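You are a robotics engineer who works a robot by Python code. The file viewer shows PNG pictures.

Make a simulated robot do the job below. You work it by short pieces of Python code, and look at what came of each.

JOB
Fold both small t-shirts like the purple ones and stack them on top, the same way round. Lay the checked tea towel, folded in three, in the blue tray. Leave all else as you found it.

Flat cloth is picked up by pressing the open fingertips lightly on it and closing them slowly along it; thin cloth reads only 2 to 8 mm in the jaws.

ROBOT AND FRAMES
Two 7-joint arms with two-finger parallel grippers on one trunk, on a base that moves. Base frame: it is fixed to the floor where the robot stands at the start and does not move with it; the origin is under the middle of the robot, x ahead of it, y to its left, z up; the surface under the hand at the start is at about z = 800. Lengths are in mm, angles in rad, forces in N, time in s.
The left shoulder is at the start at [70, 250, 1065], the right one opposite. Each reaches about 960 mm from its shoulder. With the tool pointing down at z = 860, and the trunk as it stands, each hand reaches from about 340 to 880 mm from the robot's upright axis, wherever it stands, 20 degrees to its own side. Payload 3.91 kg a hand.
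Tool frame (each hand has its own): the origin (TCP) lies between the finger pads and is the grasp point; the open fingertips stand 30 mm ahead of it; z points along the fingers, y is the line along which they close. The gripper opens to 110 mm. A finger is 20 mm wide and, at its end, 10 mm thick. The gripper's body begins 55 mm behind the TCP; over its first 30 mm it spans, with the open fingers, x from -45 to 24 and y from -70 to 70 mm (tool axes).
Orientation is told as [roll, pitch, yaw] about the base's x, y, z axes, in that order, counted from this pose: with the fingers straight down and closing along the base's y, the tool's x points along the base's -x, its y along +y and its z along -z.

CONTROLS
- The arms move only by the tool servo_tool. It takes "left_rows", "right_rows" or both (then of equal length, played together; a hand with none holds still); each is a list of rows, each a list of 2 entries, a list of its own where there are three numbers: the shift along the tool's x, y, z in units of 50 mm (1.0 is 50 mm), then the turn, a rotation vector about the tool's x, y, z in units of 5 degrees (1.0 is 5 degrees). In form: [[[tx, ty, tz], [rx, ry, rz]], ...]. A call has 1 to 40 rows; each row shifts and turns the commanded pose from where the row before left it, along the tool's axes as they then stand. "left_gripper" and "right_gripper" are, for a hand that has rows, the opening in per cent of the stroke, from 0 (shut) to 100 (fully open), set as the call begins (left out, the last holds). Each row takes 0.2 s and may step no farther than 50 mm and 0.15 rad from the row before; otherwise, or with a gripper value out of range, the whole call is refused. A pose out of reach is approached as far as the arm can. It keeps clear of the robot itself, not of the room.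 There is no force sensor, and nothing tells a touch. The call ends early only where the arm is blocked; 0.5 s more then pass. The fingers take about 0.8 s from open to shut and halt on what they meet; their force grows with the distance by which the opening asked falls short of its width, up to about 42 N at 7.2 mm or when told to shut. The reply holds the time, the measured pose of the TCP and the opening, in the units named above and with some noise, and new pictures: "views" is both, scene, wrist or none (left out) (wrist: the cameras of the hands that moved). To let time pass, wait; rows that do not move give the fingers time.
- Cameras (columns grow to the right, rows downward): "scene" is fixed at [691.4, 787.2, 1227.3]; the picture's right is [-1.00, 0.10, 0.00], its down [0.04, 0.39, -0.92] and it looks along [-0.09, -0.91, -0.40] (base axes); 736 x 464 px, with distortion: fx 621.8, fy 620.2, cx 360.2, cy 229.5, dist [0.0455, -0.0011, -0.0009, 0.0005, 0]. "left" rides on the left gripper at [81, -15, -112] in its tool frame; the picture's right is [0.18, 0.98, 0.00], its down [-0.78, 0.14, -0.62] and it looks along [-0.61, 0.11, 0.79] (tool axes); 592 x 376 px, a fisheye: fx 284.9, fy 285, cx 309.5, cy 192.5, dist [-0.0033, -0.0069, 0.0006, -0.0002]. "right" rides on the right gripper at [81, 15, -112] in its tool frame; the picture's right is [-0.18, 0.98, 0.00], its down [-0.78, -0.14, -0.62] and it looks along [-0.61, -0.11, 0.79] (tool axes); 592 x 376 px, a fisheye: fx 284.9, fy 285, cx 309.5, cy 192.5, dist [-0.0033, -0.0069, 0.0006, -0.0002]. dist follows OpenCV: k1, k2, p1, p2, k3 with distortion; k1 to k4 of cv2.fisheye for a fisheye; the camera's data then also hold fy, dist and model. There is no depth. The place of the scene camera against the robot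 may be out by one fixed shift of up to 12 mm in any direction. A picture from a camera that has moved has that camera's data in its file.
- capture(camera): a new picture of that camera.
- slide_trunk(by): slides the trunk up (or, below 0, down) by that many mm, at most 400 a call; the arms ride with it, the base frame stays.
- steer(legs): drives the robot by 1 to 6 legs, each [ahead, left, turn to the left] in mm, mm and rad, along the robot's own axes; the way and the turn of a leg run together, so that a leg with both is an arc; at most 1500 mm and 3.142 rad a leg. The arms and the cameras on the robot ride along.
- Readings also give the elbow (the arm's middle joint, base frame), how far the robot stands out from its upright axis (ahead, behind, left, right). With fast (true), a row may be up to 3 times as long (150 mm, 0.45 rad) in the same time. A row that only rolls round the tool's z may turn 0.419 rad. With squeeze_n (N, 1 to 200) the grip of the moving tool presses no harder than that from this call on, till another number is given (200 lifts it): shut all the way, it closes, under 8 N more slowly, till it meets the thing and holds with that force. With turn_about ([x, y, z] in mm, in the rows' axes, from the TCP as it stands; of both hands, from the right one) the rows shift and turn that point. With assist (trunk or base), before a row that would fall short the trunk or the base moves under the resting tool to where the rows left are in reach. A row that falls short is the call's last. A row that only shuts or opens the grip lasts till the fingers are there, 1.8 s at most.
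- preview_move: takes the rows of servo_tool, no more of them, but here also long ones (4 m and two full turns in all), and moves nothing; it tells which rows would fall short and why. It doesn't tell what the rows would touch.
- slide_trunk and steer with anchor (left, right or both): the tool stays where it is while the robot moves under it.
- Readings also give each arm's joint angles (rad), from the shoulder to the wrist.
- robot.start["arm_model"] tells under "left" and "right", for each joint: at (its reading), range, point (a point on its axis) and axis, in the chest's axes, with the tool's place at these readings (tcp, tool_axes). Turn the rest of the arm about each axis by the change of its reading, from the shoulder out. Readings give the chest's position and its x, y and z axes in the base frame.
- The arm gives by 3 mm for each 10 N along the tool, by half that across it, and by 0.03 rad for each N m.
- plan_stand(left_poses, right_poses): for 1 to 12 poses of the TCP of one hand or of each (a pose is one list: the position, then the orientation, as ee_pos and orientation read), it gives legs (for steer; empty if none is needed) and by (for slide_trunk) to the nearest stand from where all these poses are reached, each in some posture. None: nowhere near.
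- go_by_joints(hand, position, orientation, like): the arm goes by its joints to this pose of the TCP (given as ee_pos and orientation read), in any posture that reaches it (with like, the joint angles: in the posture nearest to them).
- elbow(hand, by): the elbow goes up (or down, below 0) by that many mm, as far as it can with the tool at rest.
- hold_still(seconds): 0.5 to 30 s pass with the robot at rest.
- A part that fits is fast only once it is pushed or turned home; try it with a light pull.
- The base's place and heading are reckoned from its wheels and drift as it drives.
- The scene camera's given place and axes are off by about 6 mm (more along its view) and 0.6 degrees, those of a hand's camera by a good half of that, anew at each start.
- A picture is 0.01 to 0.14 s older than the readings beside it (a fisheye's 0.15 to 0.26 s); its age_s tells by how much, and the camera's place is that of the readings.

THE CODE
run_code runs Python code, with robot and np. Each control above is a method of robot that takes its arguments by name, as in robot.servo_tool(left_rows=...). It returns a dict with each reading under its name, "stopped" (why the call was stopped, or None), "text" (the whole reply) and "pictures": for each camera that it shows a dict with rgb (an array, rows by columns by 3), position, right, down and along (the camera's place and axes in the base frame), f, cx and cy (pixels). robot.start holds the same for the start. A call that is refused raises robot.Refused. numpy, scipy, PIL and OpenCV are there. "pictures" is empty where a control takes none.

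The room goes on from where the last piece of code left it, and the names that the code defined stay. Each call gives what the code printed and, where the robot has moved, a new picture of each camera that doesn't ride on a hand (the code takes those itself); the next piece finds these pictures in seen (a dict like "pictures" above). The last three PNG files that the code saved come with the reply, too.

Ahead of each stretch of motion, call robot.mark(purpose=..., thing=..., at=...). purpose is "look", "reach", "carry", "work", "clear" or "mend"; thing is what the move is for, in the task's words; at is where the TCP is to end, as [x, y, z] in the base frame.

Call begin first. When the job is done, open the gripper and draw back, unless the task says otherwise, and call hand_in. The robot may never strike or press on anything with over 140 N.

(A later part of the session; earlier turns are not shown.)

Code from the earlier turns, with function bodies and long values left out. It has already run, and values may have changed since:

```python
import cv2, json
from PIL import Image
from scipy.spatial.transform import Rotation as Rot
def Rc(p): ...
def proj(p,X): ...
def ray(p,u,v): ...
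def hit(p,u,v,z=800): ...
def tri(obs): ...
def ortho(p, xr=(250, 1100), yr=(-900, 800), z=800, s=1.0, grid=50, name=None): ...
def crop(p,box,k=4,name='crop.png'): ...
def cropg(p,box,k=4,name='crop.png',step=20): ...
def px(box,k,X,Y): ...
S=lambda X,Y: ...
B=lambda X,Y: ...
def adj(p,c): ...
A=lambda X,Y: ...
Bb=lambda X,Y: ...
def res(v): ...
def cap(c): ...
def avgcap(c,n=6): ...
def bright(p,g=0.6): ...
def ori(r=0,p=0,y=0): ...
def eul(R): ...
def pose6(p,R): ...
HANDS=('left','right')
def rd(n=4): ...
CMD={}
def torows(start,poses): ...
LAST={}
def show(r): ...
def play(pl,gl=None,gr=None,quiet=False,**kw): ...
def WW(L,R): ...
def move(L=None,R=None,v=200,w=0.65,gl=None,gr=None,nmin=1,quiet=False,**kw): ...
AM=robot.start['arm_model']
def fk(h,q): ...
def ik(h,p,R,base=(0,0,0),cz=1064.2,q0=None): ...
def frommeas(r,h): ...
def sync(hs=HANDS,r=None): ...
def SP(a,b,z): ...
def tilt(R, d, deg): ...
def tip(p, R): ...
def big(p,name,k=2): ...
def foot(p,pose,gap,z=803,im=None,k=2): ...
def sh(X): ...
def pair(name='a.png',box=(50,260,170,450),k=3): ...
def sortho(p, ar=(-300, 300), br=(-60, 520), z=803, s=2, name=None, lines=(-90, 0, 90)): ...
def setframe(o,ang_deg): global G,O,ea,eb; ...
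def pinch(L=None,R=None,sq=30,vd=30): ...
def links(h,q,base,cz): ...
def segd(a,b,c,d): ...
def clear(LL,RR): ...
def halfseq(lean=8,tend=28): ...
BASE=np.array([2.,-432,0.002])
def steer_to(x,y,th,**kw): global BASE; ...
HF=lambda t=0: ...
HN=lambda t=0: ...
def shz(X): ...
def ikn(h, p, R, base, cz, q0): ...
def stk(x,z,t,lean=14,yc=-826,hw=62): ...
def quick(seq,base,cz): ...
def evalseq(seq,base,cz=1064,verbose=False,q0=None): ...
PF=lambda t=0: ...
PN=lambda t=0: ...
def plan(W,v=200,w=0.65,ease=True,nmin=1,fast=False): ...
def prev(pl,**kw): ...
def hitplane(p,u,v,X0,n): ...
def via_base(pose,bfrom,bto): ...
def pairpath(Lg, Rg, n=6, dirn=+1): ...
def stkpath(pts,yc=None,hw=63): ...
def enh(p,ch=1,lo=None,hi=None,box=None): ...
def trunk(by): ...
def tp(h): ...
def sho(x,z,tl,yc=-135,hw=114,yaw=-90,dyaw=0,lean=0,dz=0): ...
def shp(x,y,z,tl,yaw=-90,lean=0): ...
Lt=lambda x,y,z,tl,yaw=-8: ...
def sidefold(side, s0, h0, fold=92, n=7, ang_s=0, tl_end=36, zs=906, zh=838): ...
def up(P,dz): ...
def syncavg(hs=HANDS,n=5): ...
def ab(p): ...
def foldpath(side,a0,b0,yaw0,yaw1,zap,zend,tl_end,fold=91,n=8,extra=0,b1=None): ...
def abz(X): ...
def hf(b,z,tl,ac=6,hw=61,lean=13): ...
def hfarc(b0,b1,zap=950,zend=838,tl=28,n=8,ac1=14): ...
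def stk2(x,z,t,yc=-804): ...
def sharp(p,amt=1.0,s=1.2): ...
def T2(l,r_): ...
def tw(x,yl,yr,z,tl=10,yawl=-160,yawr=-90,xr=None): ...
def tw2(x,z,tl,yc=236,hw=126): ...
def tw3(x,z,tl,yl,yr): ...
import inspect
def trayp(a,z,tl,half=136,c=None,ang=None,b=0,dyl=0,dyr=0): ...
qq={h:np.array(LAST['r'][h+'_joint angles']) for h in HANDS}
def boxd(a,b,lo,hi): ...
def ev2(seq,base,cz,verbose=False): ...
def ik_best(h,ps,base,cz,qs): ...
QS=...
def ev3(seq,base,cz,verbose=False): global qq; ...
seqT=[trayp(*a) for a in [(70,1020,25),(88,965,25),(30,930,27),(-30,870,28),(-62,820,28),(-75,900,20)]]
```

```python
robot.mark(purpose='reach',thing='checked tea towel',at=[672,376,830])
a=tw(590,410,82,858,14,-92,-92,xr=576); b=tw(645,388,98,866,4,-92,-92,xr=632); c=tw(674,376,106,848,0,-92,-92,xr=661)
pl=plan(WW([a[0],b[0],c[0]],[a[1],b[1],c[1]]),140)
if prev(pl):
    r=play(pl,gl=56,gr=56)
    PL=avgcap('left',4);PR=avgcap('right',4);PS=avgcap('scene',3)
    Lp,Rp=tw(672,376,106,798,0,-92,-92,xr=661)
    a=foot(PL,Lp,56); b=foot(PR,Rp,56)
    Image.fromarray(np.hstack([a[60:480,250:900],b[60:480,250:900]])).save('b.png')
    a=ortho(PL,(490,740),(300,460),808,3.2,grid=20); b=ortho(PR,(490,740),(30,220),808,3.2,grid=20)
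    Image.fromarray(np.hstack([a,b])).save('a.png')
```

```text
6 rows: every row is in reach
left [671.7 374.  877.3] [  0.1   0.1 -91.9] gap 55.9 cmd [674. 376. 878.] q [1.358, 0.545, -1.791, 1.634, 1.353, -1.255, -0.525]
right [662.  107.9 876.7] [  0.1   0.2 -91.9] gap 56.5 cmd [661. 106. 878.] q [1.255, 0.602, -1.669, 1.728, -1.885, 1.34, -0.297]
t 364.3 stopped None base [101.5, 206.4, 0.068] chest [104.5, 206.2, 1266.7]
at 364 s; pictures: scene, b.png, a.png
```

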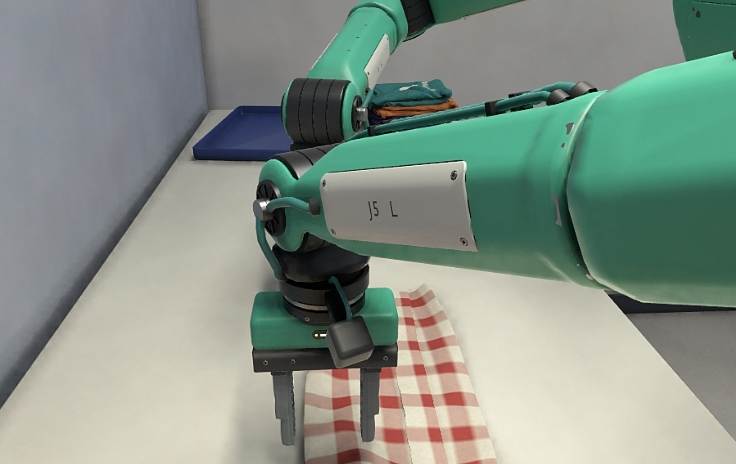

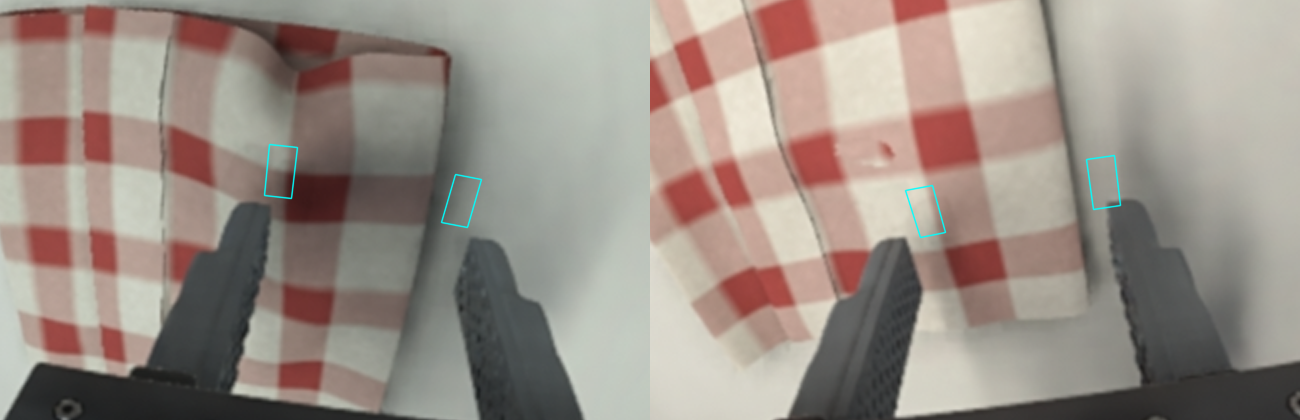

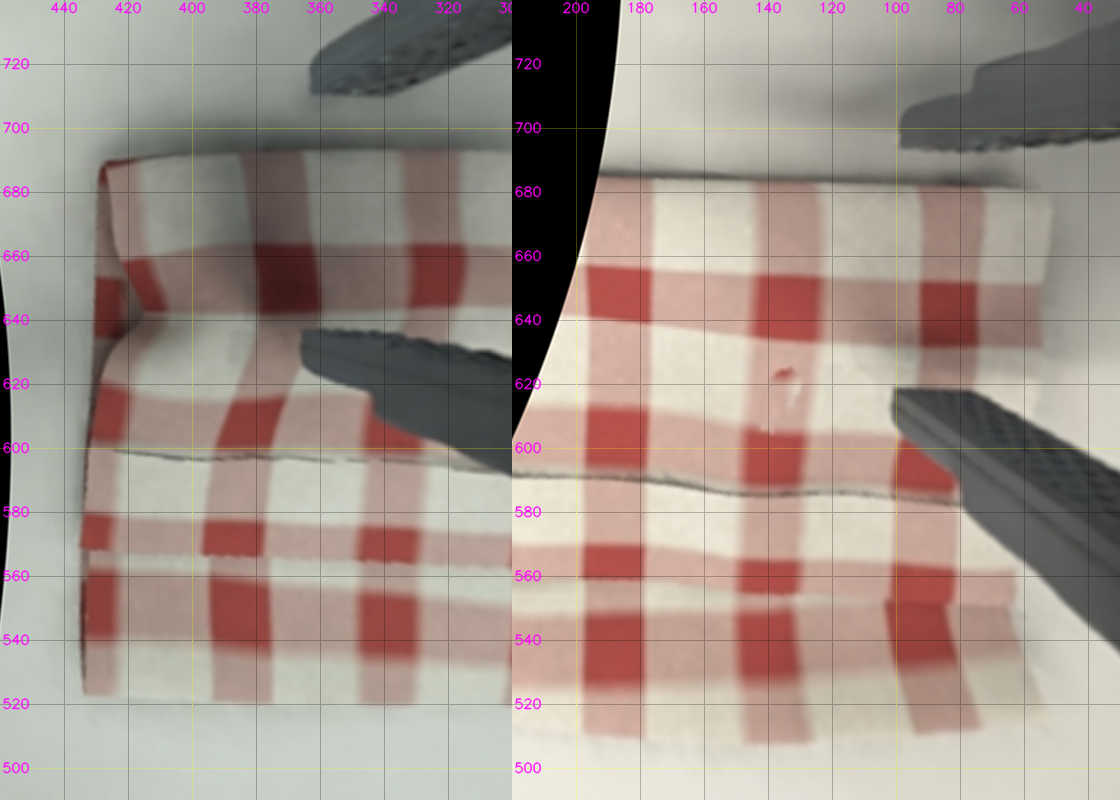

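```python
seqT=[trayp(*a) for a in [(-60,1020,0),(-70,960,0),(-10,925,3),(40,870,8),(66,815,12),(60,900,12)]]
for cz,bx,by,th in [(1267,100,-400,-0.4),(1200,100,-400,-0.4),(1130,100,-400,-0.4),(1130,110,-400,-0.3),(1130,110,-420,-0.45),(1130,110,-380,-0.35),(1060,110,-400,-0.4)]:
    print(cz,bx,by,th,ev3(seqT,np.array([bx,by,th]),cz))
print(ev3(seqT,np.array([110,-400,-0.35]),1130,True))
```

```text
1267 100 -400 -0.4 (105, 25.1, -966, 119, np.float64(0.0))
1200 100 -400 -0.4 (108, 14.4, -971, 104, np.float64(0.0))
1130 100 -400 -0.4 (110, 0.0, -969, 84, np.float64(0.26))
1130 110 -400 -0.3 (110, 0.0, -994, 89, np.float64(0.29))
1130 110 -420 -0.45 (110, 0.0, -983, 84, np.float64(0.27))
1130 110 -380 -0.35 (110, 0.0, -968, 86, np.float64(0.27))
1060 110 -400 -0.4 (110, 0.0, -969, 64, np.float64(0.17))
[ 1.78  0.14 -1.63  1.14  1.78 -1.63 -0.37] [ 1.72  0.6  -1.54  1.16 -1.5   1.73 -1.2 ] [ 644. -293. 1214.] [ 338. -974. 1182.] 183
[ 1.7   0.16 -1.65  1.22  1.71 -1.56 -0.32] [ 1.69  0.65 -1.65  1.24 -1.48  1.6  -1.17] [ 651. -286. 1181.] [ 326. -985. 1168.] 144
[ 1.63  0.1  -1.65  1.01  1.62 -1.52 -0.47] [ 1.62  0.51 -1.65  1.   -1.52  1.51 -1.28] [ 647. -310. 1154.] [ 368. -952. 1149.] 144
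[ 1.54  0.04 -1.65  0.83  1.49 -1.41 -0.57] [ 1.54  0.4  -1.65  0.79 -1.55  1.35 -1.38] [ 640. -333. 1117.] [ 399. -920. 1118.] 128
[ 1.45 -0.01 -1.65  0.72  1.38 -1.31 -0.62] [ 1.46  0.33 -1.65  0.65 -1.57  1.21 -1.44] [ 630. -349. 1082.] [ 414. -898. 1086.] 87
[ 1.54  0.03 -1.57  0.81  1.38 -1.44 -0.59] [ 1.56  0.39 -1.6   0.76 -1.59  1.33 -1.39] [ 639. -335. 1121.] [ 403. -916. 1126.] 87
(110, 0.0, -985, 87, np.float64(0.28))
at 364 s; pictures: none, as the robot has not moved
```

```python
robot.mark(purpose='reach',thing='checked tea towel',at=[673,376,830])
L0,R0_=tw(674.5,377,105,822,-3.5,-92,-92,xr=662)
L1,R1=tw(674.5,377,105,799.5,-3.5,-92,-92,xr=662)
pl=plan(WW([L0,L1],[R0_,R1]),[70,35])
if prev(pl):
    r=play(pl,gl=48,gr=48)
    PL=avgcap('left',3);PR=avgcap('right',3); pair('a.png',(40,240,170,450),2.4)
    print([round(r[h+'_ee_pos'][2]-CMD[h][0][2],1) for h in HANDS])
```

```text
7 rows: every row is in reach
left [675.  375.8 832.3] [ -3.4  -0.3 -91.9] gap 48.2 cmd [676.3 377.  829.4] q [1.295, 0.496, -1.81, 1.504, 1.389, -1.22, -0.604]
right [664.1 106.  832.4] [ -3.4  -0.2 -92. ] gap 48.2 cmd [663.8 105.  829.4] q [1.192, 0.564, -1.684, 1.611, -1.864, 1.3, -0.368]
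t 366.0 stopped None base [101.5, 206.4, 0.068] chest [104.7, 207.3, 1268.1]
[np.float64(2.9), np.float64(3.0)]
at 366 s; pictures: scene, a.png
```

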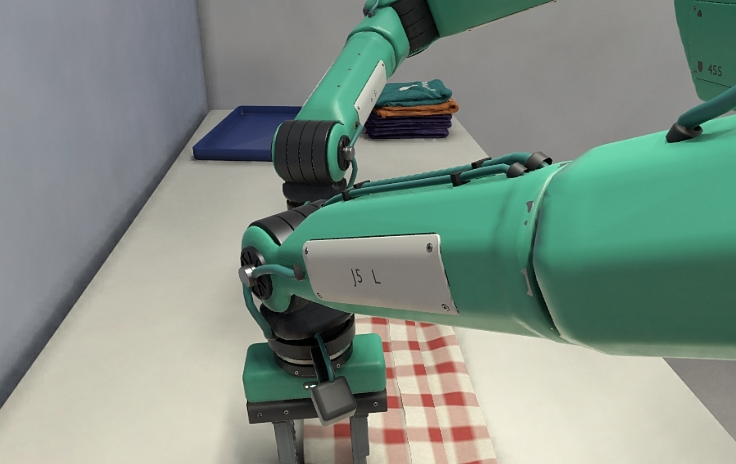

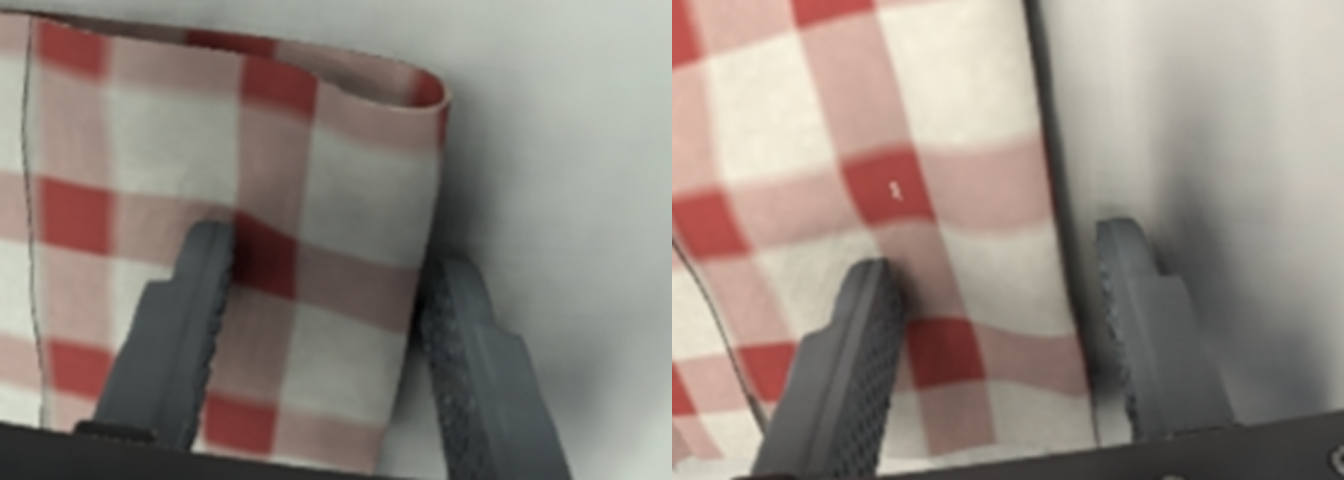

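```python
robot.mark(purpose='reach',thing='checked tea towel',at=[676,377,830])
r=move(L=[L1],R=[R1],gl=0,gr=0,nmin=3,squeeze_n=35)
PL=avgcap('left',3);PR=avgcap('right',3); pair('a.png',(40,240,170,450),2.4)
Image.fromarray(np.hstack([PL['rgb'],PR['rgb']])).save('b.png')
```

```text
left [676.9 376.4 833.4] [ -3.2  -0.3 -92. ] gap 9.4 cmd [676.3 377.  829.4] q [1.297, 0.496, -1.808, 1.506, 1.386, -1.22, -0.606]
right [665.  106.9 831.4] [ -3.6  -0.2 -92.1] gap 11.6 cmd [663.8 105.  829.4] q [1.194, 0.562, -1.681, 1.609, -1.859, 1.304, -0.368]
t 368.2 stopped None base [101.5, 206.4, 0.068] chest [104.9, 207.2, 1267.9]
at 368 s; pictures: scene, a.png, b.png
```

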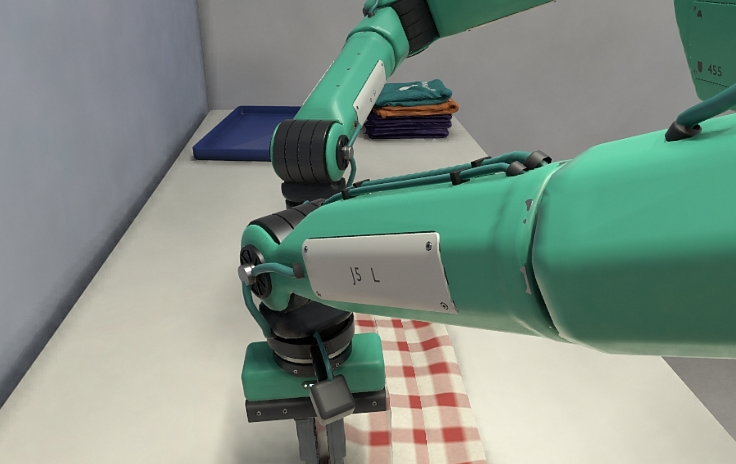

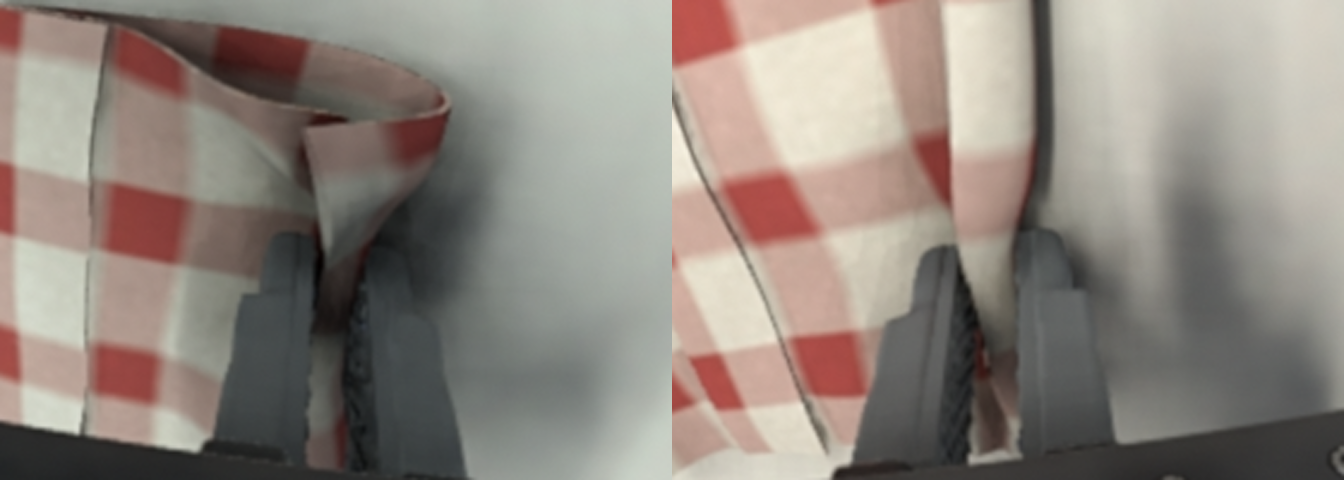

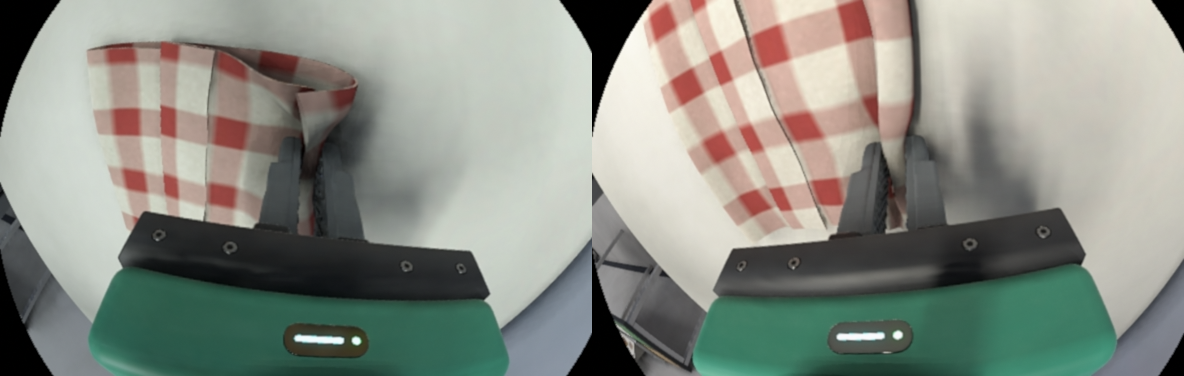

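```python
BT=np.array([102,-400,-0.38])
Lt,Rt=trayp(-62,1125,0,half=135)
Lg,Rg=via_base(Lt,BT,BASE),via_base(Rt,BT,BASE)
print(Lg[0].round(),Rg[0].round())
a=tw(674,376,106,850,-2,-92,-92,xr=661.5); b=tw(672,372,102,930,0,-92,-92,xr=659.5)
sv=dict(CMD); CMD['left'],CMD['right']=b
Ls,Rs=pairpath(Lg,Rg,4); CMD.update(sv)
# rise first, shift later
Ls=[(p+[0,0,dz],R) for (p,R),dz in zip(Ls,(35,35,20,0))]; Rs=[(p+[0,0,dz],R) for (p,R),dz in zip(Rs,(35,35,20,0))]
pl=plan(WW([a[0],b[0]]+Ls,[a[1],b[1]]+Rs),[90,120,140,150,150,130])
sp=[np.linalg.norm((l[0]+30*l[1][:,2])-(r_[0]+30*r_[1][:,2])) for l,r_ in zip(pl['left'],pl['right'])]; print(np.round(sp,1))
if prev(pl):
    robot.mark(purpose='carry',thing='checked tea towel',at=Lg[0].round().tolist())
    r=play(pl)
    PL=avgcap('left',3);PR=avgcap('right',3);PS=cap('scene')
    Image.fromarray(np.hstack([PL['rgb'],PR['rgb']])).save('b.png'); pair('a.png',(40,260,170,450),2.4)
```

```text
[ 785.  256. 1155.] [ 862.   -3. 1155.]
[271.8 271.  270.5 270.1 270.1 270.2 270.3 270.2 270.2 270.2 270.2 270.2
 270.1 270.1 270.1 270.1 270.  270. ]
18 rows: every row is in reach
left [ 782.8  253.7 1154.9] [  0.1  -0.1 -73.6] gap 3.2 cmd [ 784.7  255.8 1155. ] q [1.709, 0.187, -1.58, 1.189, 1.686, -1.632, -0.344]
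right [ 8.6290e+02 -1.1000e+00  1.1562e+03] [  0.2  -0.3 -73.7] gap 2.1 cmd [ 861.8   -3.  1155. ] q [1.646, 0.541, -1.478, 1.11, -1.58, 1.714, -1.218]
t 372.2 stopped None base [101.5, 206.4, 0.068] chest [105.1, 205.2, 1267.2]
at 372 s; pictures: scene, b.png, a.png
```

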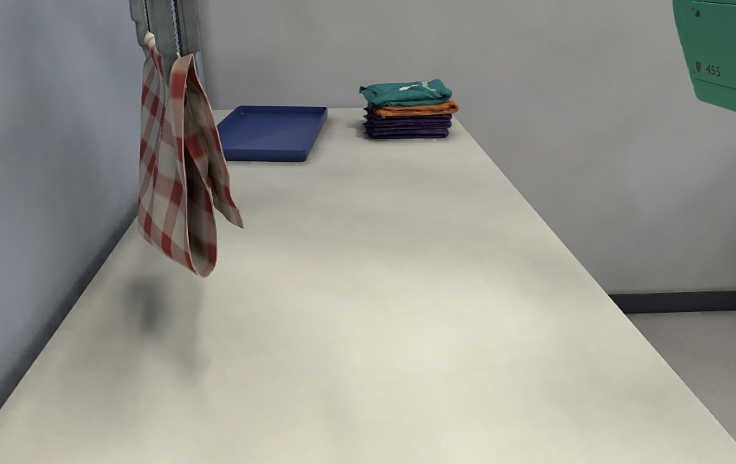

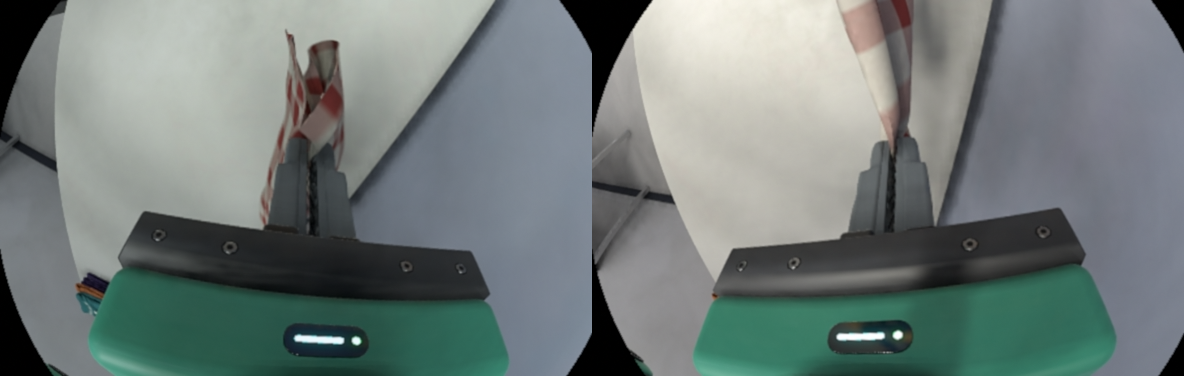

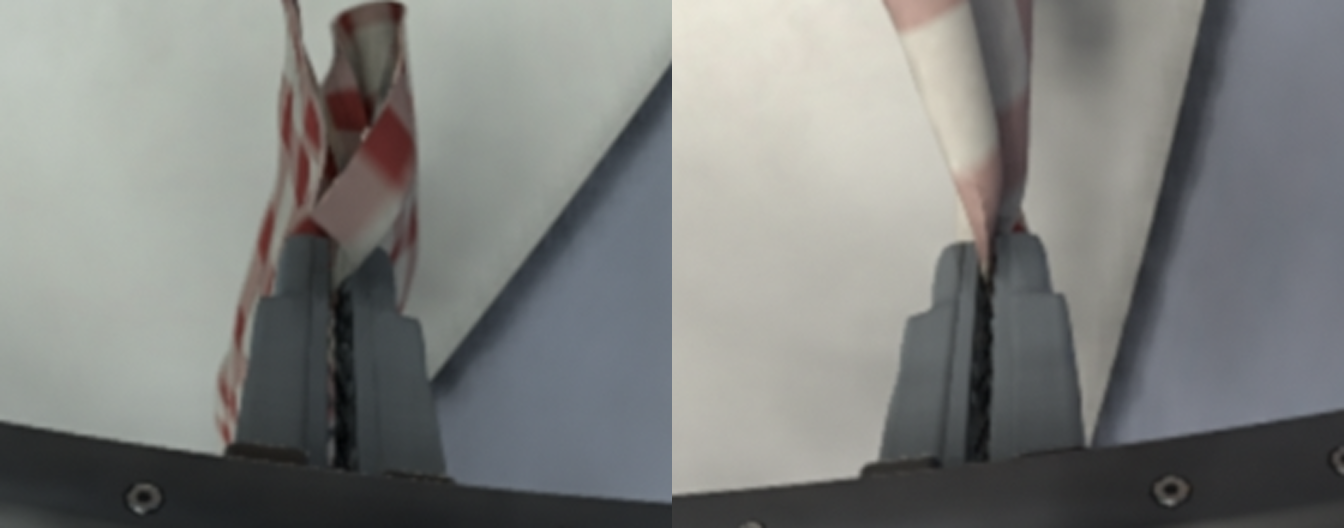

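```python
PS=avgcap('scene',6); PL=avgcap('left',5);PR=avgcap('right',5)
im=PS['rgb'][0:300,100:280].astype(float); im=np.clip((im/255)**0.7*255*1.1,0,255).astype(np.uint8)
Image.fromarray(cv2.resize(im,None,fx=4,fy=4,interpolation=cv2.INTER_CUBIC)).save('c.png')
ims=[cv2.resize(np.clip((p['rgb'][0:230,230:390]/255.)**0.7*255*1.1,0,255).astype(np.uint8),None,fx=4,fy=4,interpolation=cv2.INTER_CUBIC) for p in (PL,PR)]
Image.fromarray(np.hstack(ims)).save('a.png')
X,e=tri([(PS,205,274),(PL,323,42)]); print('crease1 left end',X.round(),e)
X,e=tri([(PS,243,228),(PL,287,30)]); print('free corner',X.round(),e)
```

```text
crease1 left end [776. 300. 971.] [0.7523165275032111, 0.752367820976621]
free corner [ 740.  301. 1014.] [0.971616975595333, 0.9715308031192963]
at 374 s; pictures: c.png, a.png
```

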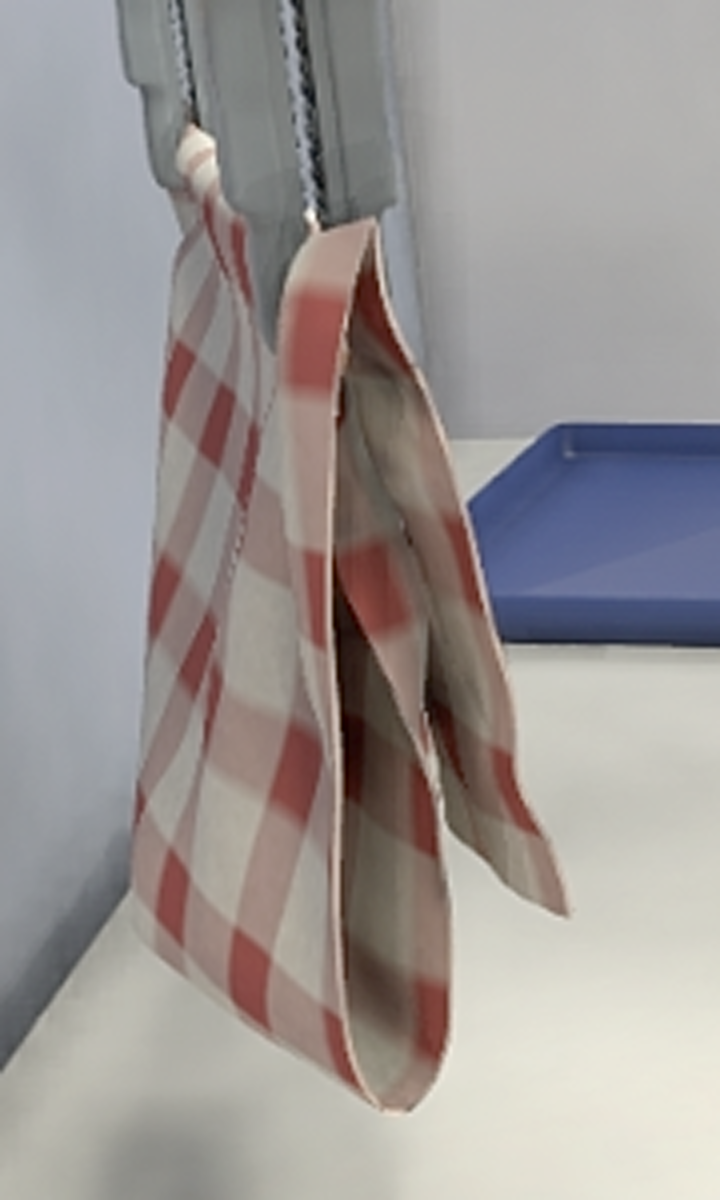

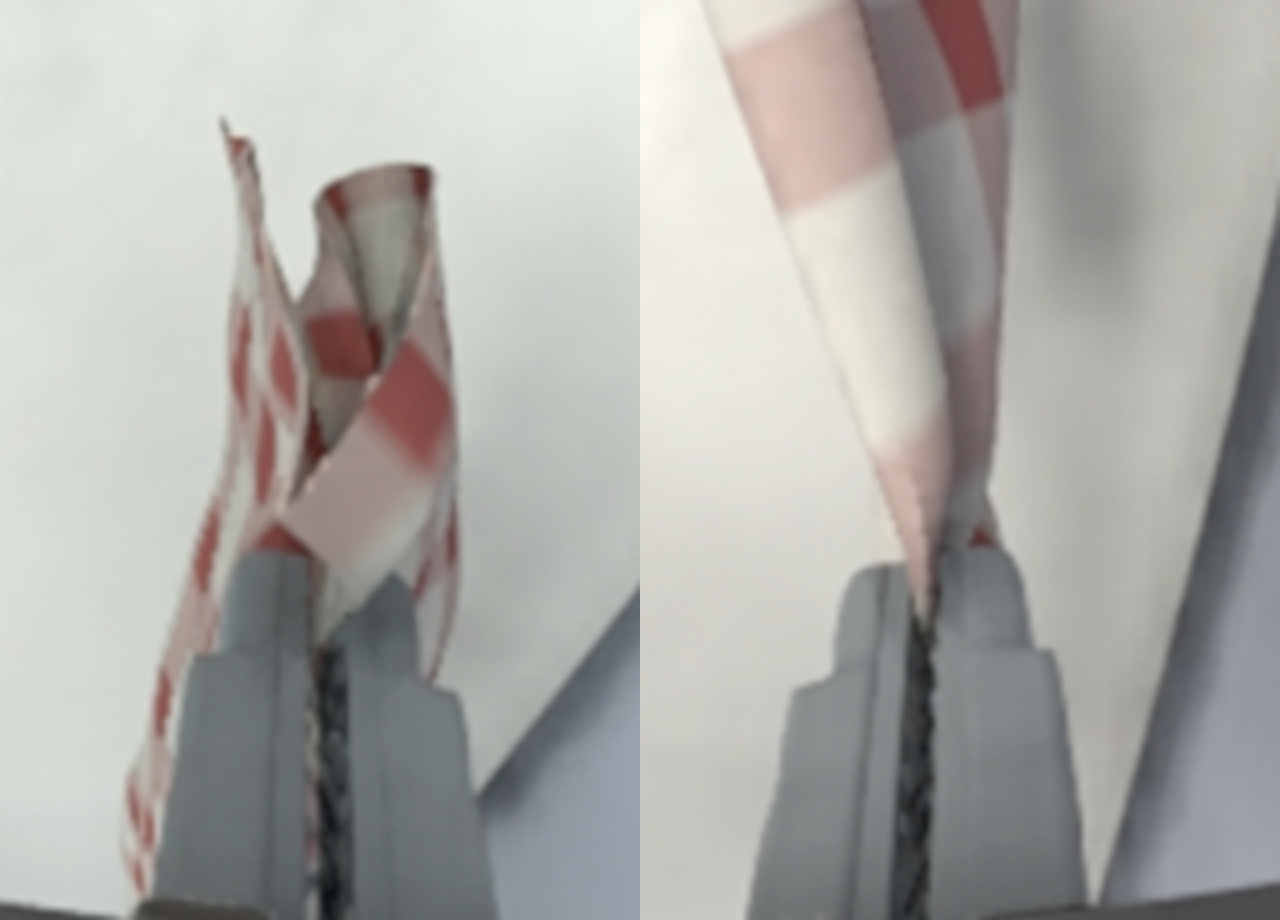

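```python
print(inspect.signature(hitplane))
PS=avgcap('scene',3)
im=PS['rgb'][0:300,100:280].astype(float); im=np.clip((im/255)**0.7*255*1.1,0,255).astype(np.uint8)
im=cv2.resize(im,None,fx=4,fy=4,interpolation=cv2.INTER_CUBIC)
l=CMD['left'][0]+30*CMD['left'][1][:,2]; r_=CMD['right'][0]+30*CMD['right'][1][:,2]; v=(l-r_)/np.linalg.norm(l-r_); u=np.array([v[1],-v[0],0])
for dz in (0,-155,-175):
  for s in (-50,0,135,270,322):
    q=(proj(PS,(r_+v*s+u*12+[0,0,dz])[None])[0]-[100,0]+0.5)*4; cv2.circle(im,tuple(int(a) for a in q),4,(0,255,255) if dz!=-175 else (255,255,0),-1)
Image.fromarray(im).save('c.png')
```

```text
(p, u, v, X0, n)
at 374 s; pictures: c.png
```

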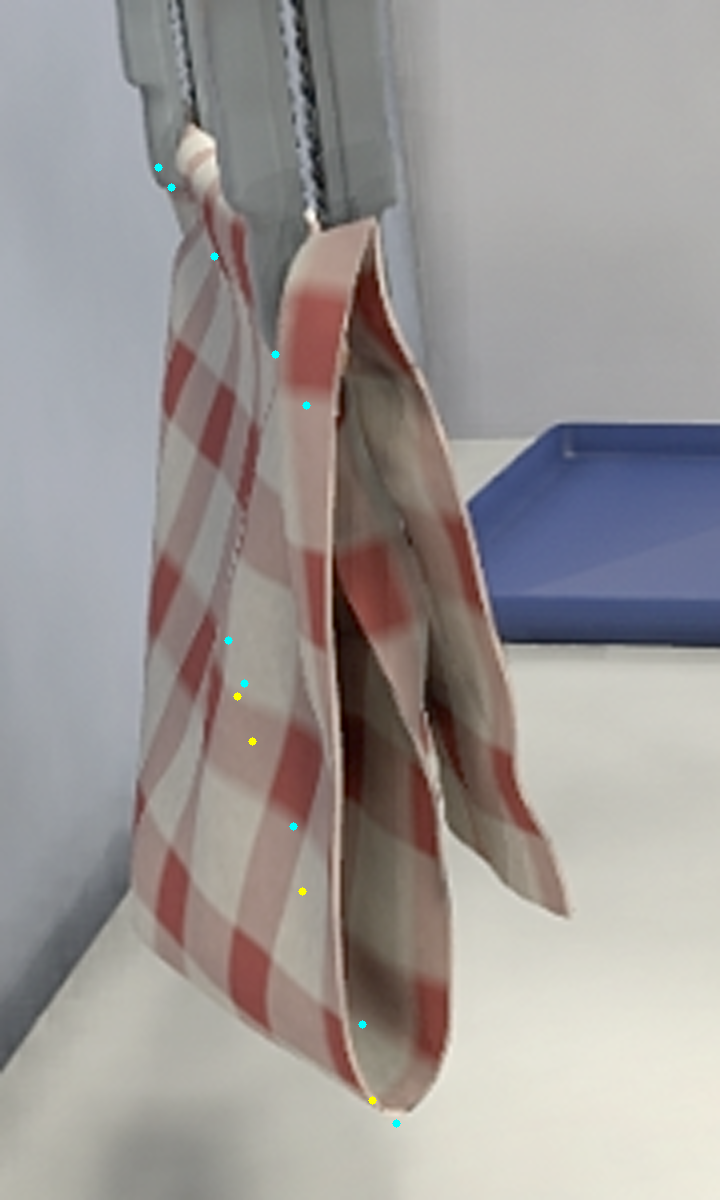

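```python
def leg(b0,b1):
    d=Rot.from_euler('z',-b0[2]).as_matrix()[:2,:2]@(np.array(b1[:2])-b0[:2]); t=b1[2]-b0[2]
    V=np.eye(2) if abs(t)<1e-4 else np.array([[np.sin(t)/t,-(1-np.cos(t))/t],[(1-np.cos(t))/t,np.sin(t)/t]])
    u=np.linalg.solve(V,d); return [float(u[0]),float(u[1]),float(t)]
bm=np.array([92,-97,-0.156]); legs=[leg(BASE,bm),leg(bm,BT)]; print(legs)
robot.mark(purpose='carry',thing='checked tea towel',at=Lt[0].round().tolist())
r=robot.steer(legs=legs); LAST['r']=r; print(r['stopped'])
ca=np.array(r['chest axes'][0]); h=np.arctan2(ca[1],ca[0])
BASE=0.5*(np.array([r['chest position'][0]-4*ca[0],r['chest position'][1]-4*ca[1],h])+np.array(r['robot x, y, heading']))
sync(); show(r)
PL=avgcap('left',4);PR=avgcap('right',4);PS=avgcap('scene',4)
Image.fromarray(np.hstack([PL['rgb'],PR['rgb']])).save('b.png')
Image.fromarray(cv2.resize(PS['rgb'][0:190,170:490],None,fx=4,fy=4,interpolation=cv2.INTER_CUBIC)).save('c.png')
```

```text
[[4.072552969182173, -303.21481579013926, -0.22297476037264968], [90.06662444055894, -290.14181254615875, -0.224]]
None
left [ 728.6 -658.4 1154.2] [   0.     0.  -100.2] gap 3.2 cmd [ 728.6 -658.4 1154.2] q [1.709, 0.185, -1.58, 1.187, 1.686, -1.634, -0.342]
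right [ 685.2 -924.6 1155.8] [   0.2   -0.2 -100.4] gap 2.1 cmd [ 685.2 -924.6 1155.8] q [1.646, 0.541, -1.478, 1.108, -1.578, 1.714, -1.222]
t 377.8 stopped None base [98.4, -394.6, -0.403] chest [103.1, -396.1, 1268.7]
at 378 s; pictures: scene, b.png, c.png
```

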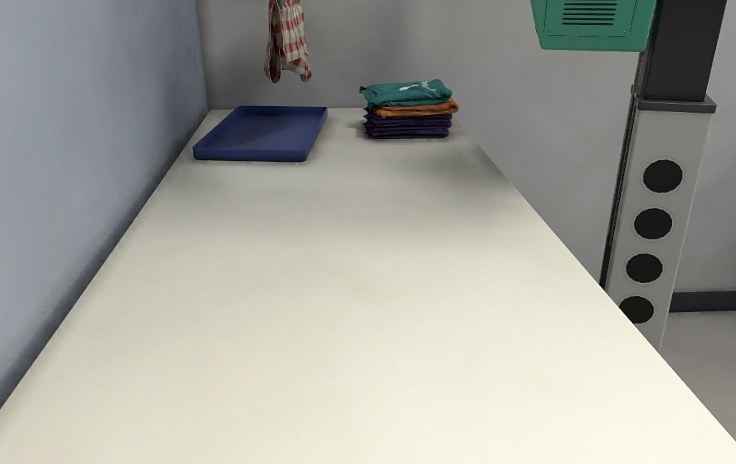

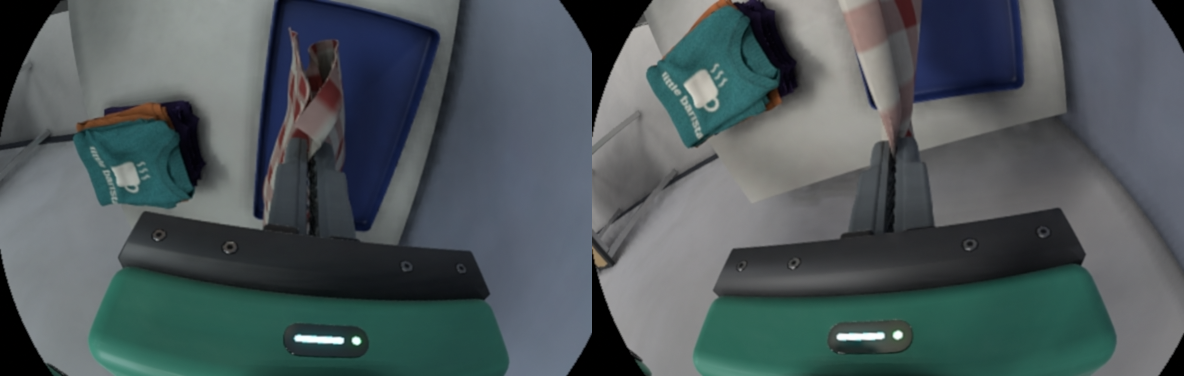

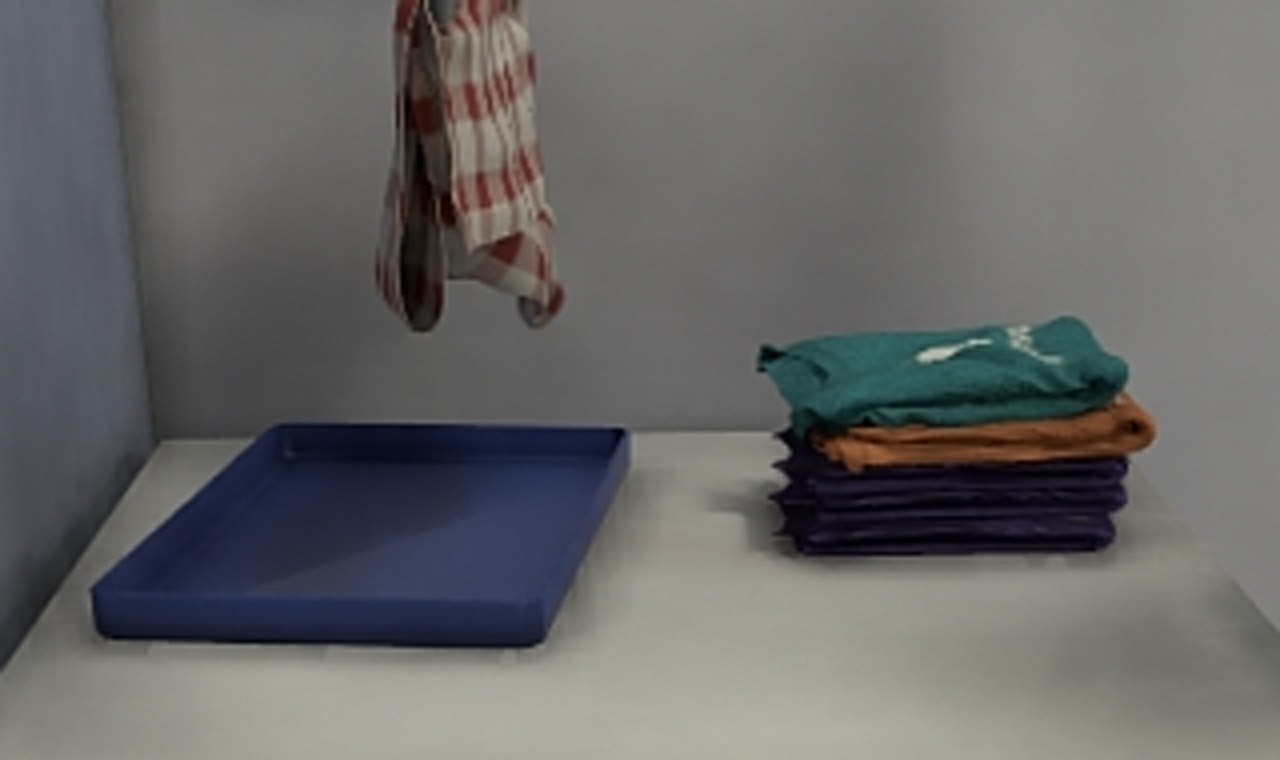

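```python
PS=avgcap('scene',10)
im=PS['rgb'][0:100,245:335].astype(float); im=np.clip((im/255)**0.65*255*1.25,0,255).astype(np.uint8)
k=10; im=cv2.resize(im,None,fx=k,fy=k,interpolation=cv2.INTER_LANCZOS4)
im=cv2.addWeighted(im,1.8,cv2.GaussianBlur(im,(0,0),7),-0.8,0)
Image.fromarray(im).save('c.png')
l=CMD['left'][0]+30*CMD['left'][1][:,2]; r_=CMD['right'][0]+30*CMD['right'][1][:,2]; v=(l-r_)/np.linalg.norm(l-r_); u=np.array([v[1],-v[0],0])
for s in (322,135,-52):
    print(s,[((proj(PS,(r_+v*s+[0,0,dz])[None])[0]-[245,0]+0.5)*k).round() for dz in (-50,-100,-155,-200,-250)])
a=ortho(PL,(280,1010),(-1100,-500),825,1.0); b=ortho(PR,(280,1010),(-1100,-500),825,1.0)
Image.fromarray(np.clip((np.hstack([a,b])/255.)**0.7*280,0,255).astype(np.uint8)).save('a.png')
```

```text
322 [array([317., 324.]), array([331., 566.]), array([346., 824.]), array([ 358., 1028.]), array([ 370., 1248.])]
135 [array([466., 229.]), array([476., 446.]), array([487., 677.]), array([496., 861.]), array([ 506., 1060.])]
-52 [array([585., 153.]), array([593., 349.]), array([601., 559.]), array([608., 726.]), array([615., 908.])]
at 379 s; pictures: c.png, a.png
```

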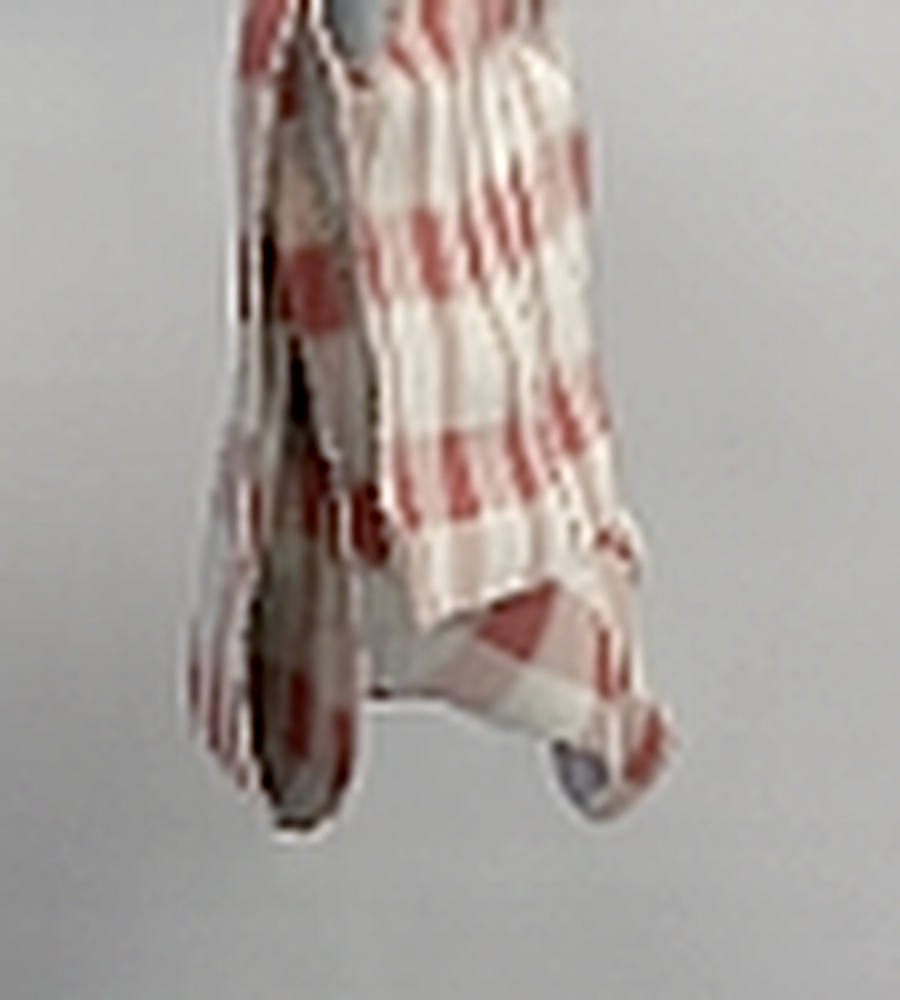

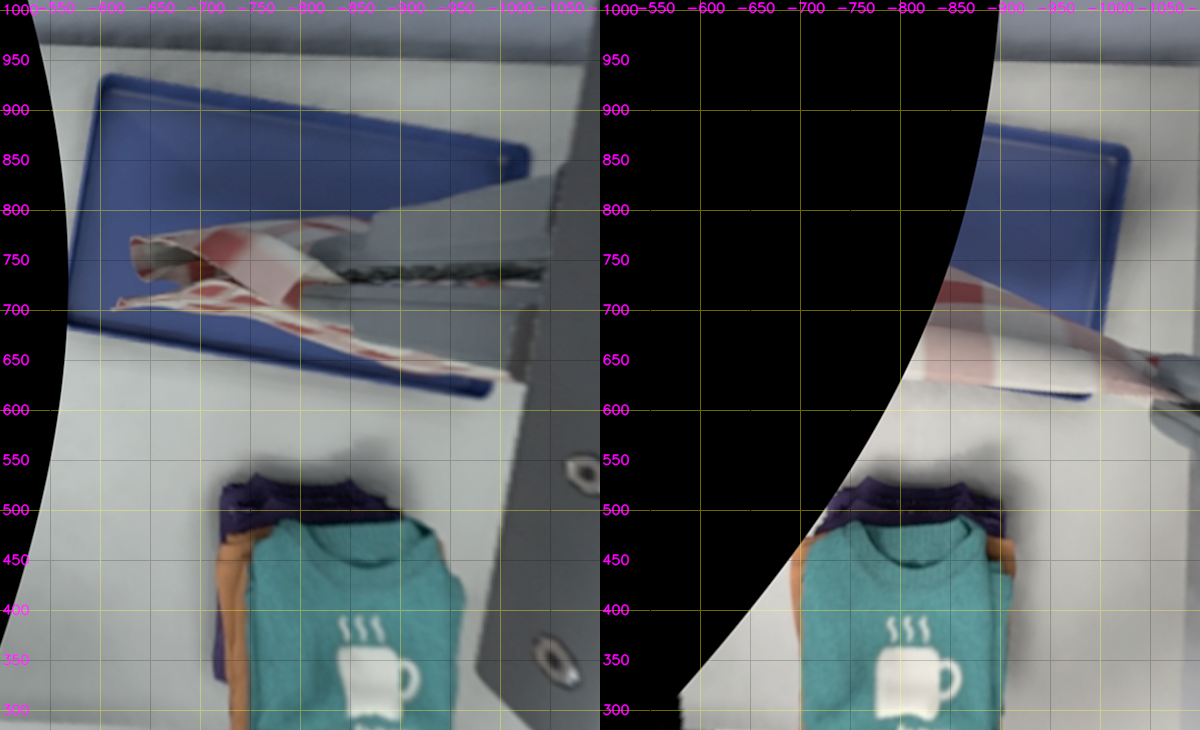

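```python
a=ortho(PL,(590,960),(-1060,-540),825,2.0,grid=20); Image.fromarray(np.clip((a/255.)**0.6*280,0,255).astype(np.uint8)).save('a.png')
a=ortho(PR,(590,960),(-1060,-840),825,2.0,grid=20); Image.fromarray(np.clip((a/255.)**0.6*280,0,255).astype(np.uint8)).save('b.png')
TC=np.array([775,-797,0.]); TA=np.radians(-9.6)
print(BASE, LAST['r']['right_elbow'], LAST['r']['left_elbow'])
def ev4(seq,base,cz,verbose=False):
    global qq
    qq={h:np.array(LAST['r'][h+'_joint angles']) for h in HANDS}
    return ev2(seq,base,cz,verbose)
s1=[trayp(*a,half=135) for a in [(-68,1125,0),(-112,1040,-8),(-95,960,-5),(-20,925,8),(40,870,18),(62,825,24)]]
s2=[trayp(*a,half=168) for a in [(-30,860,0),(-35,803,0),(-35,1000,0),(0,1200,10),(90,1300,30),(0,1195,12),(-87,1110,-5),(0,1040,10),(87,935,27),(20,900,18),(-40,820,15)]]
for cz in (1267,1200):
    print(cz,ev4(s1,BASE,cz,True)); print(cz,ev4(s2,BASE,cz,True))
```

```text
[  98.9094     -394.5678       -0.40242267] [315.4, -961.3, 1299.0] [641.6, -292.7, 1323.4]
[ 1.73  0.2  -1.63  1.2   1.72 -1.6  -0.34] [ 1.71  0.53 -1.63  1.11 -1.46  1.64 -1.23] [ 648. -292. 1329.] [ 319. -964. 1318.] 290
[ 1.6   0.22 -1.65  1.28  1.76 -1.55 -0.29] [ 1.6   0.58 -1.65  1.2  -1.47  1.65 -1.19] [ 655. -286. 1279.] [ 307. -977. 1276.] 205
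[ 1.47  0.21 -1.65  1.23  1.6  -1.47 -0.32] [ 1.48  0.55 -1.65  1.15 -1.56  1.51 -1.21] [ 651. -291. 1227.] [ 315. -969. 1234.] 135
[ 1.42  0.17 -1.67  1.09  1.37 -1.34 -0.37] [ 1.42  0.46 -1.64  0.98 -1.65  1.25 -1.27] [ 645. -305. 1208.] [ 339. -945. 1212.] 134
[ 1.32  0.1  -1.65  0.89  1.15 -1.19 -0.43] [ 1.34  0.34 -1.65  0.73 -1.66  0.99 -1.38] [ 629. -328. 1168.] [ 368. -905. 1177.] 134
[ 1.24  0.05 -1.65  0.77  1.   -1.07 -0.41] [ 1.26  0.26 -1.65  0.57 -1.65  0.82 -1.45] [ 613. -343. 1138.] [ 379. -879. 1148.] 104
1267 (108, 0.0, -977, 104, np.float64(0.36))
[ 1.32  0.19 -1.65  1.01  1.43 -1.34 -0.49] [ 1.32  0.36 -1.61  0.68 -1.62  1.32 -1.48] [ 640. -292. 1169.] [ 362. -911. 1174.] 116
[ 1.23  0.16 -1.65  0.93  1.38 -1.27 -0.52] [ 1.26  0.3  -1.65  0.55 -1.59  1.23 -1.54] [ 627. -302. 1136.] [ 370. -890. 1147.] 101
[ 1.42  0.25 -1.45  1.17  1.41 -1.6  -0.43] [ 1.44  0.46 -1.41  0.89 -1.73  1.57 -1.38] [ 654. -273. 1214.] [ 342. -944. 1222.] 101
[ 1.67  0.21 -1.32  1.1   1.38 -1.78 -0.48] [ 1.68  0.41 -1.3   0.81 -1.74  1.69 -1.42] [ 652. -288. 1312.] [ 354. -932. 1313.] 101
[ 1.82  0.14 -1.39  0.89  1.2  -1.6  -0.63] [ 1.84  0.25 -1.44  0.46 -1.62  1.37 -1.59] [ 634. -311. 1372.] [ 385. -875. 1375.] 101
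[ 1.75  0.24 -1.5   1.14  1.5  -1.66 -0.44] [ 1.8   0.46 -1.65  0.87 -1.47  1.52 -1.39] [ 650. -276. 1341.] [ 336. -941. 1350.] 101
[ 1.66  0.29 -1.55  1.3   1.72 -1.67 -0.32] [ 1.71  0.56 -1.69  1.07 -1.42  1.68 -1.3 ] [ 659. -259. 1303.] [ 310. -970. 1316.] 101
[ 1.59  0.26 -1.64  1.19  1.45 -1.45 -0.39] [ 1.59  0.48 -1.65  0.92 -1.55  1.35 -1.36] [ 658. -271. 1275.] [ 339. -950. 1272.] 101
[ 1.4   0.19 -1.65  1.    1.05 -1.18 -0.39] [ 1.41  0.33 -1.65  0.63 -1.59  0.9  -1.49] [ 647. -295. 1200.] [ 375. -905. 1204.] 101
[ 1.36  0.24 -1.65  1.14  1.14 -1.25 -0.34] [ 1.38  0.45 -1.65  0.86 -1.66  1.03 -1.36] [ 648. -277. 1185.] [ 340. -941. 1196.] 101
[ 1.22  0.25 -1.65  1.22  1.04 -1.23 -0.24] [ 1.26  0.54 -1.65  1.02 -1.76  0.98 -1.27] [ 635. -266. 1134.] [ 303. -961. 1158.] 72
1267 (173, 0.0, -970, 72, np.float64(0.23))
[ 1.8   0.18 -1.56  1.15  1.76 -1.71 -0.36] [ 1.74  0.51 -1.5   1.05 -1.52  1.79 -1.25] [ 641. -297. 1291.] [ 325. -955. 1265.] 263
[ 1.7   0.22 -1.62  1.27  1.83 -1.62 -0.29] [ 1.7   0.58 -1.65  1.19 -1.42  1.73 -1.19] [ 652. -286. 1250.] [ 306. -974. 1243.] 205
[ 1.58  0.22 -1.65  1.25  1.69 -1.53 -0.3 ] [ 1.58  0.57 -1.65  1.17 -1.5   1.59 -1.2 ] [ 654. -288. 1204.] [ 312. -973. 1202.] 135
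[ 1.52  0.19 -1.66  1.14  1.44 -1.42 -0.36] [ 1.51  0.49 -1.62  1.03 -1.62  1.34 -1.26] [ 651. -300. 1181.] [ 335. -953. 1178.] 134
[ 1.42  0.14 -1.65  0.99  1.21 -1.27 -0.4 ] [ 1.43  0.39 -1.65  0.84 -1.65  1.08 -1.33] [ 641. -317. 1141.] [ 360. -924. 1147.] 133
[ 1.34  0.11 -1.65  0.91  1.06 -1.17 -0.38] [ 1.35  0.35 -1.65  0.75 -1.69  0.91 -1.35] [ 632. -326. 1109.] [ 367. -909. 1118.] 92
1200 (108, 0.0, -974, 92, np.float64(0.22))
[ 1.41  0.23 -1.63  1.1   1.48 -1.42 -0.46] [ 1.43  0.41 -1.65  0.79 -1.57  1.39 -1.42] [ 651. -282. 1138.] [ 354. -931. 1147.] 116
[ 1.33  0.21 -1.65  1.05  1.43 -1.35 -0.47] [ 1.35  0.39 -1.65  0.74 -1.59  1.31 -1.45] [ 643. -287. 1108.] [ 356. -921. 1117.] 93
[ 1.52  0.25 -1.42  1.17  1.47 -1.68 -0.42] [ 1.55  0.47 -1.47  0.9  -1.64  1.64 -1.38] [ 657. -274. 1183.] [ 343. -947. 1196.] 93
[ 1.77  0.17 -1.3   1.    1.42 -1.85 -0.53] [ 1.78  0.35 -1.3   0.67 -1.73  1.77 -1.49] [ 641. -301. 1285.] [ 366. -910. 1286.] 93
[ 1.94  0.07 -1.44  0.71  1.3  -1.62 -0.73] [ 1.93  0.08 -1.28  0.1  -1.75  1.43 -1.77] [ 610. -332. 1350.] [ 407. -811. 1349.] 93
[ 1.88  0.2  -1.55  1.05  1.61 -1.7  -0.49] [ 1.86  0.06 -1.75  0.03 -1.35  1.75 -1.82] [ 635. -285. 1323.] [ 422. -808. 1312.] 93
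[ 1.79  0.27 -1.59  1.25  1.84 -1.71 -0.34] [ 1.79  0.54 -1.65  1.02 -1.4   1.79 -1.32] [ 650. -262. 1286.] [ 313. -962. 1278.] 93
[ 1.7   0.26 -1.65  1.18  1.55 -1.51 -0.41] [ 1.68  0.47 -1.65  0.91 -1.51  1.44 -1.37] [ 655. -271. 1251.] [ 339. -947. 1240.] 93
[ 1.51  0.22 -1.67  1.06  1.15 -1.24 -0.39] [ 1.5   0.37 -1.65  0.71 -1.59  0.99 -1.44] [ 653. -288. 1177.] [ 368. -919. 1173.] 93
[ 1.47  0.26 -1.65  1.2   1.22 -1.33 -0.33] [ 1.48  0.49 -1.66  0.94 -1.63  1.11 -1.33] [ 656. -270. 1160.] [ 333. -953. 1166.] 93
[ 1.33  0.28 -1.65  1.32  1.12 -1.31 -0.21] [ 1.36  0.6  -1.65  1.13 -1.74  1.07 -1.23] [ 649. -257. 1108.] [ 294. -977. 1127.] 72
1200 (171, 40.4, -977, 72, np.float64(0.0))
at 379 s; pictures: a.png, b.png
```

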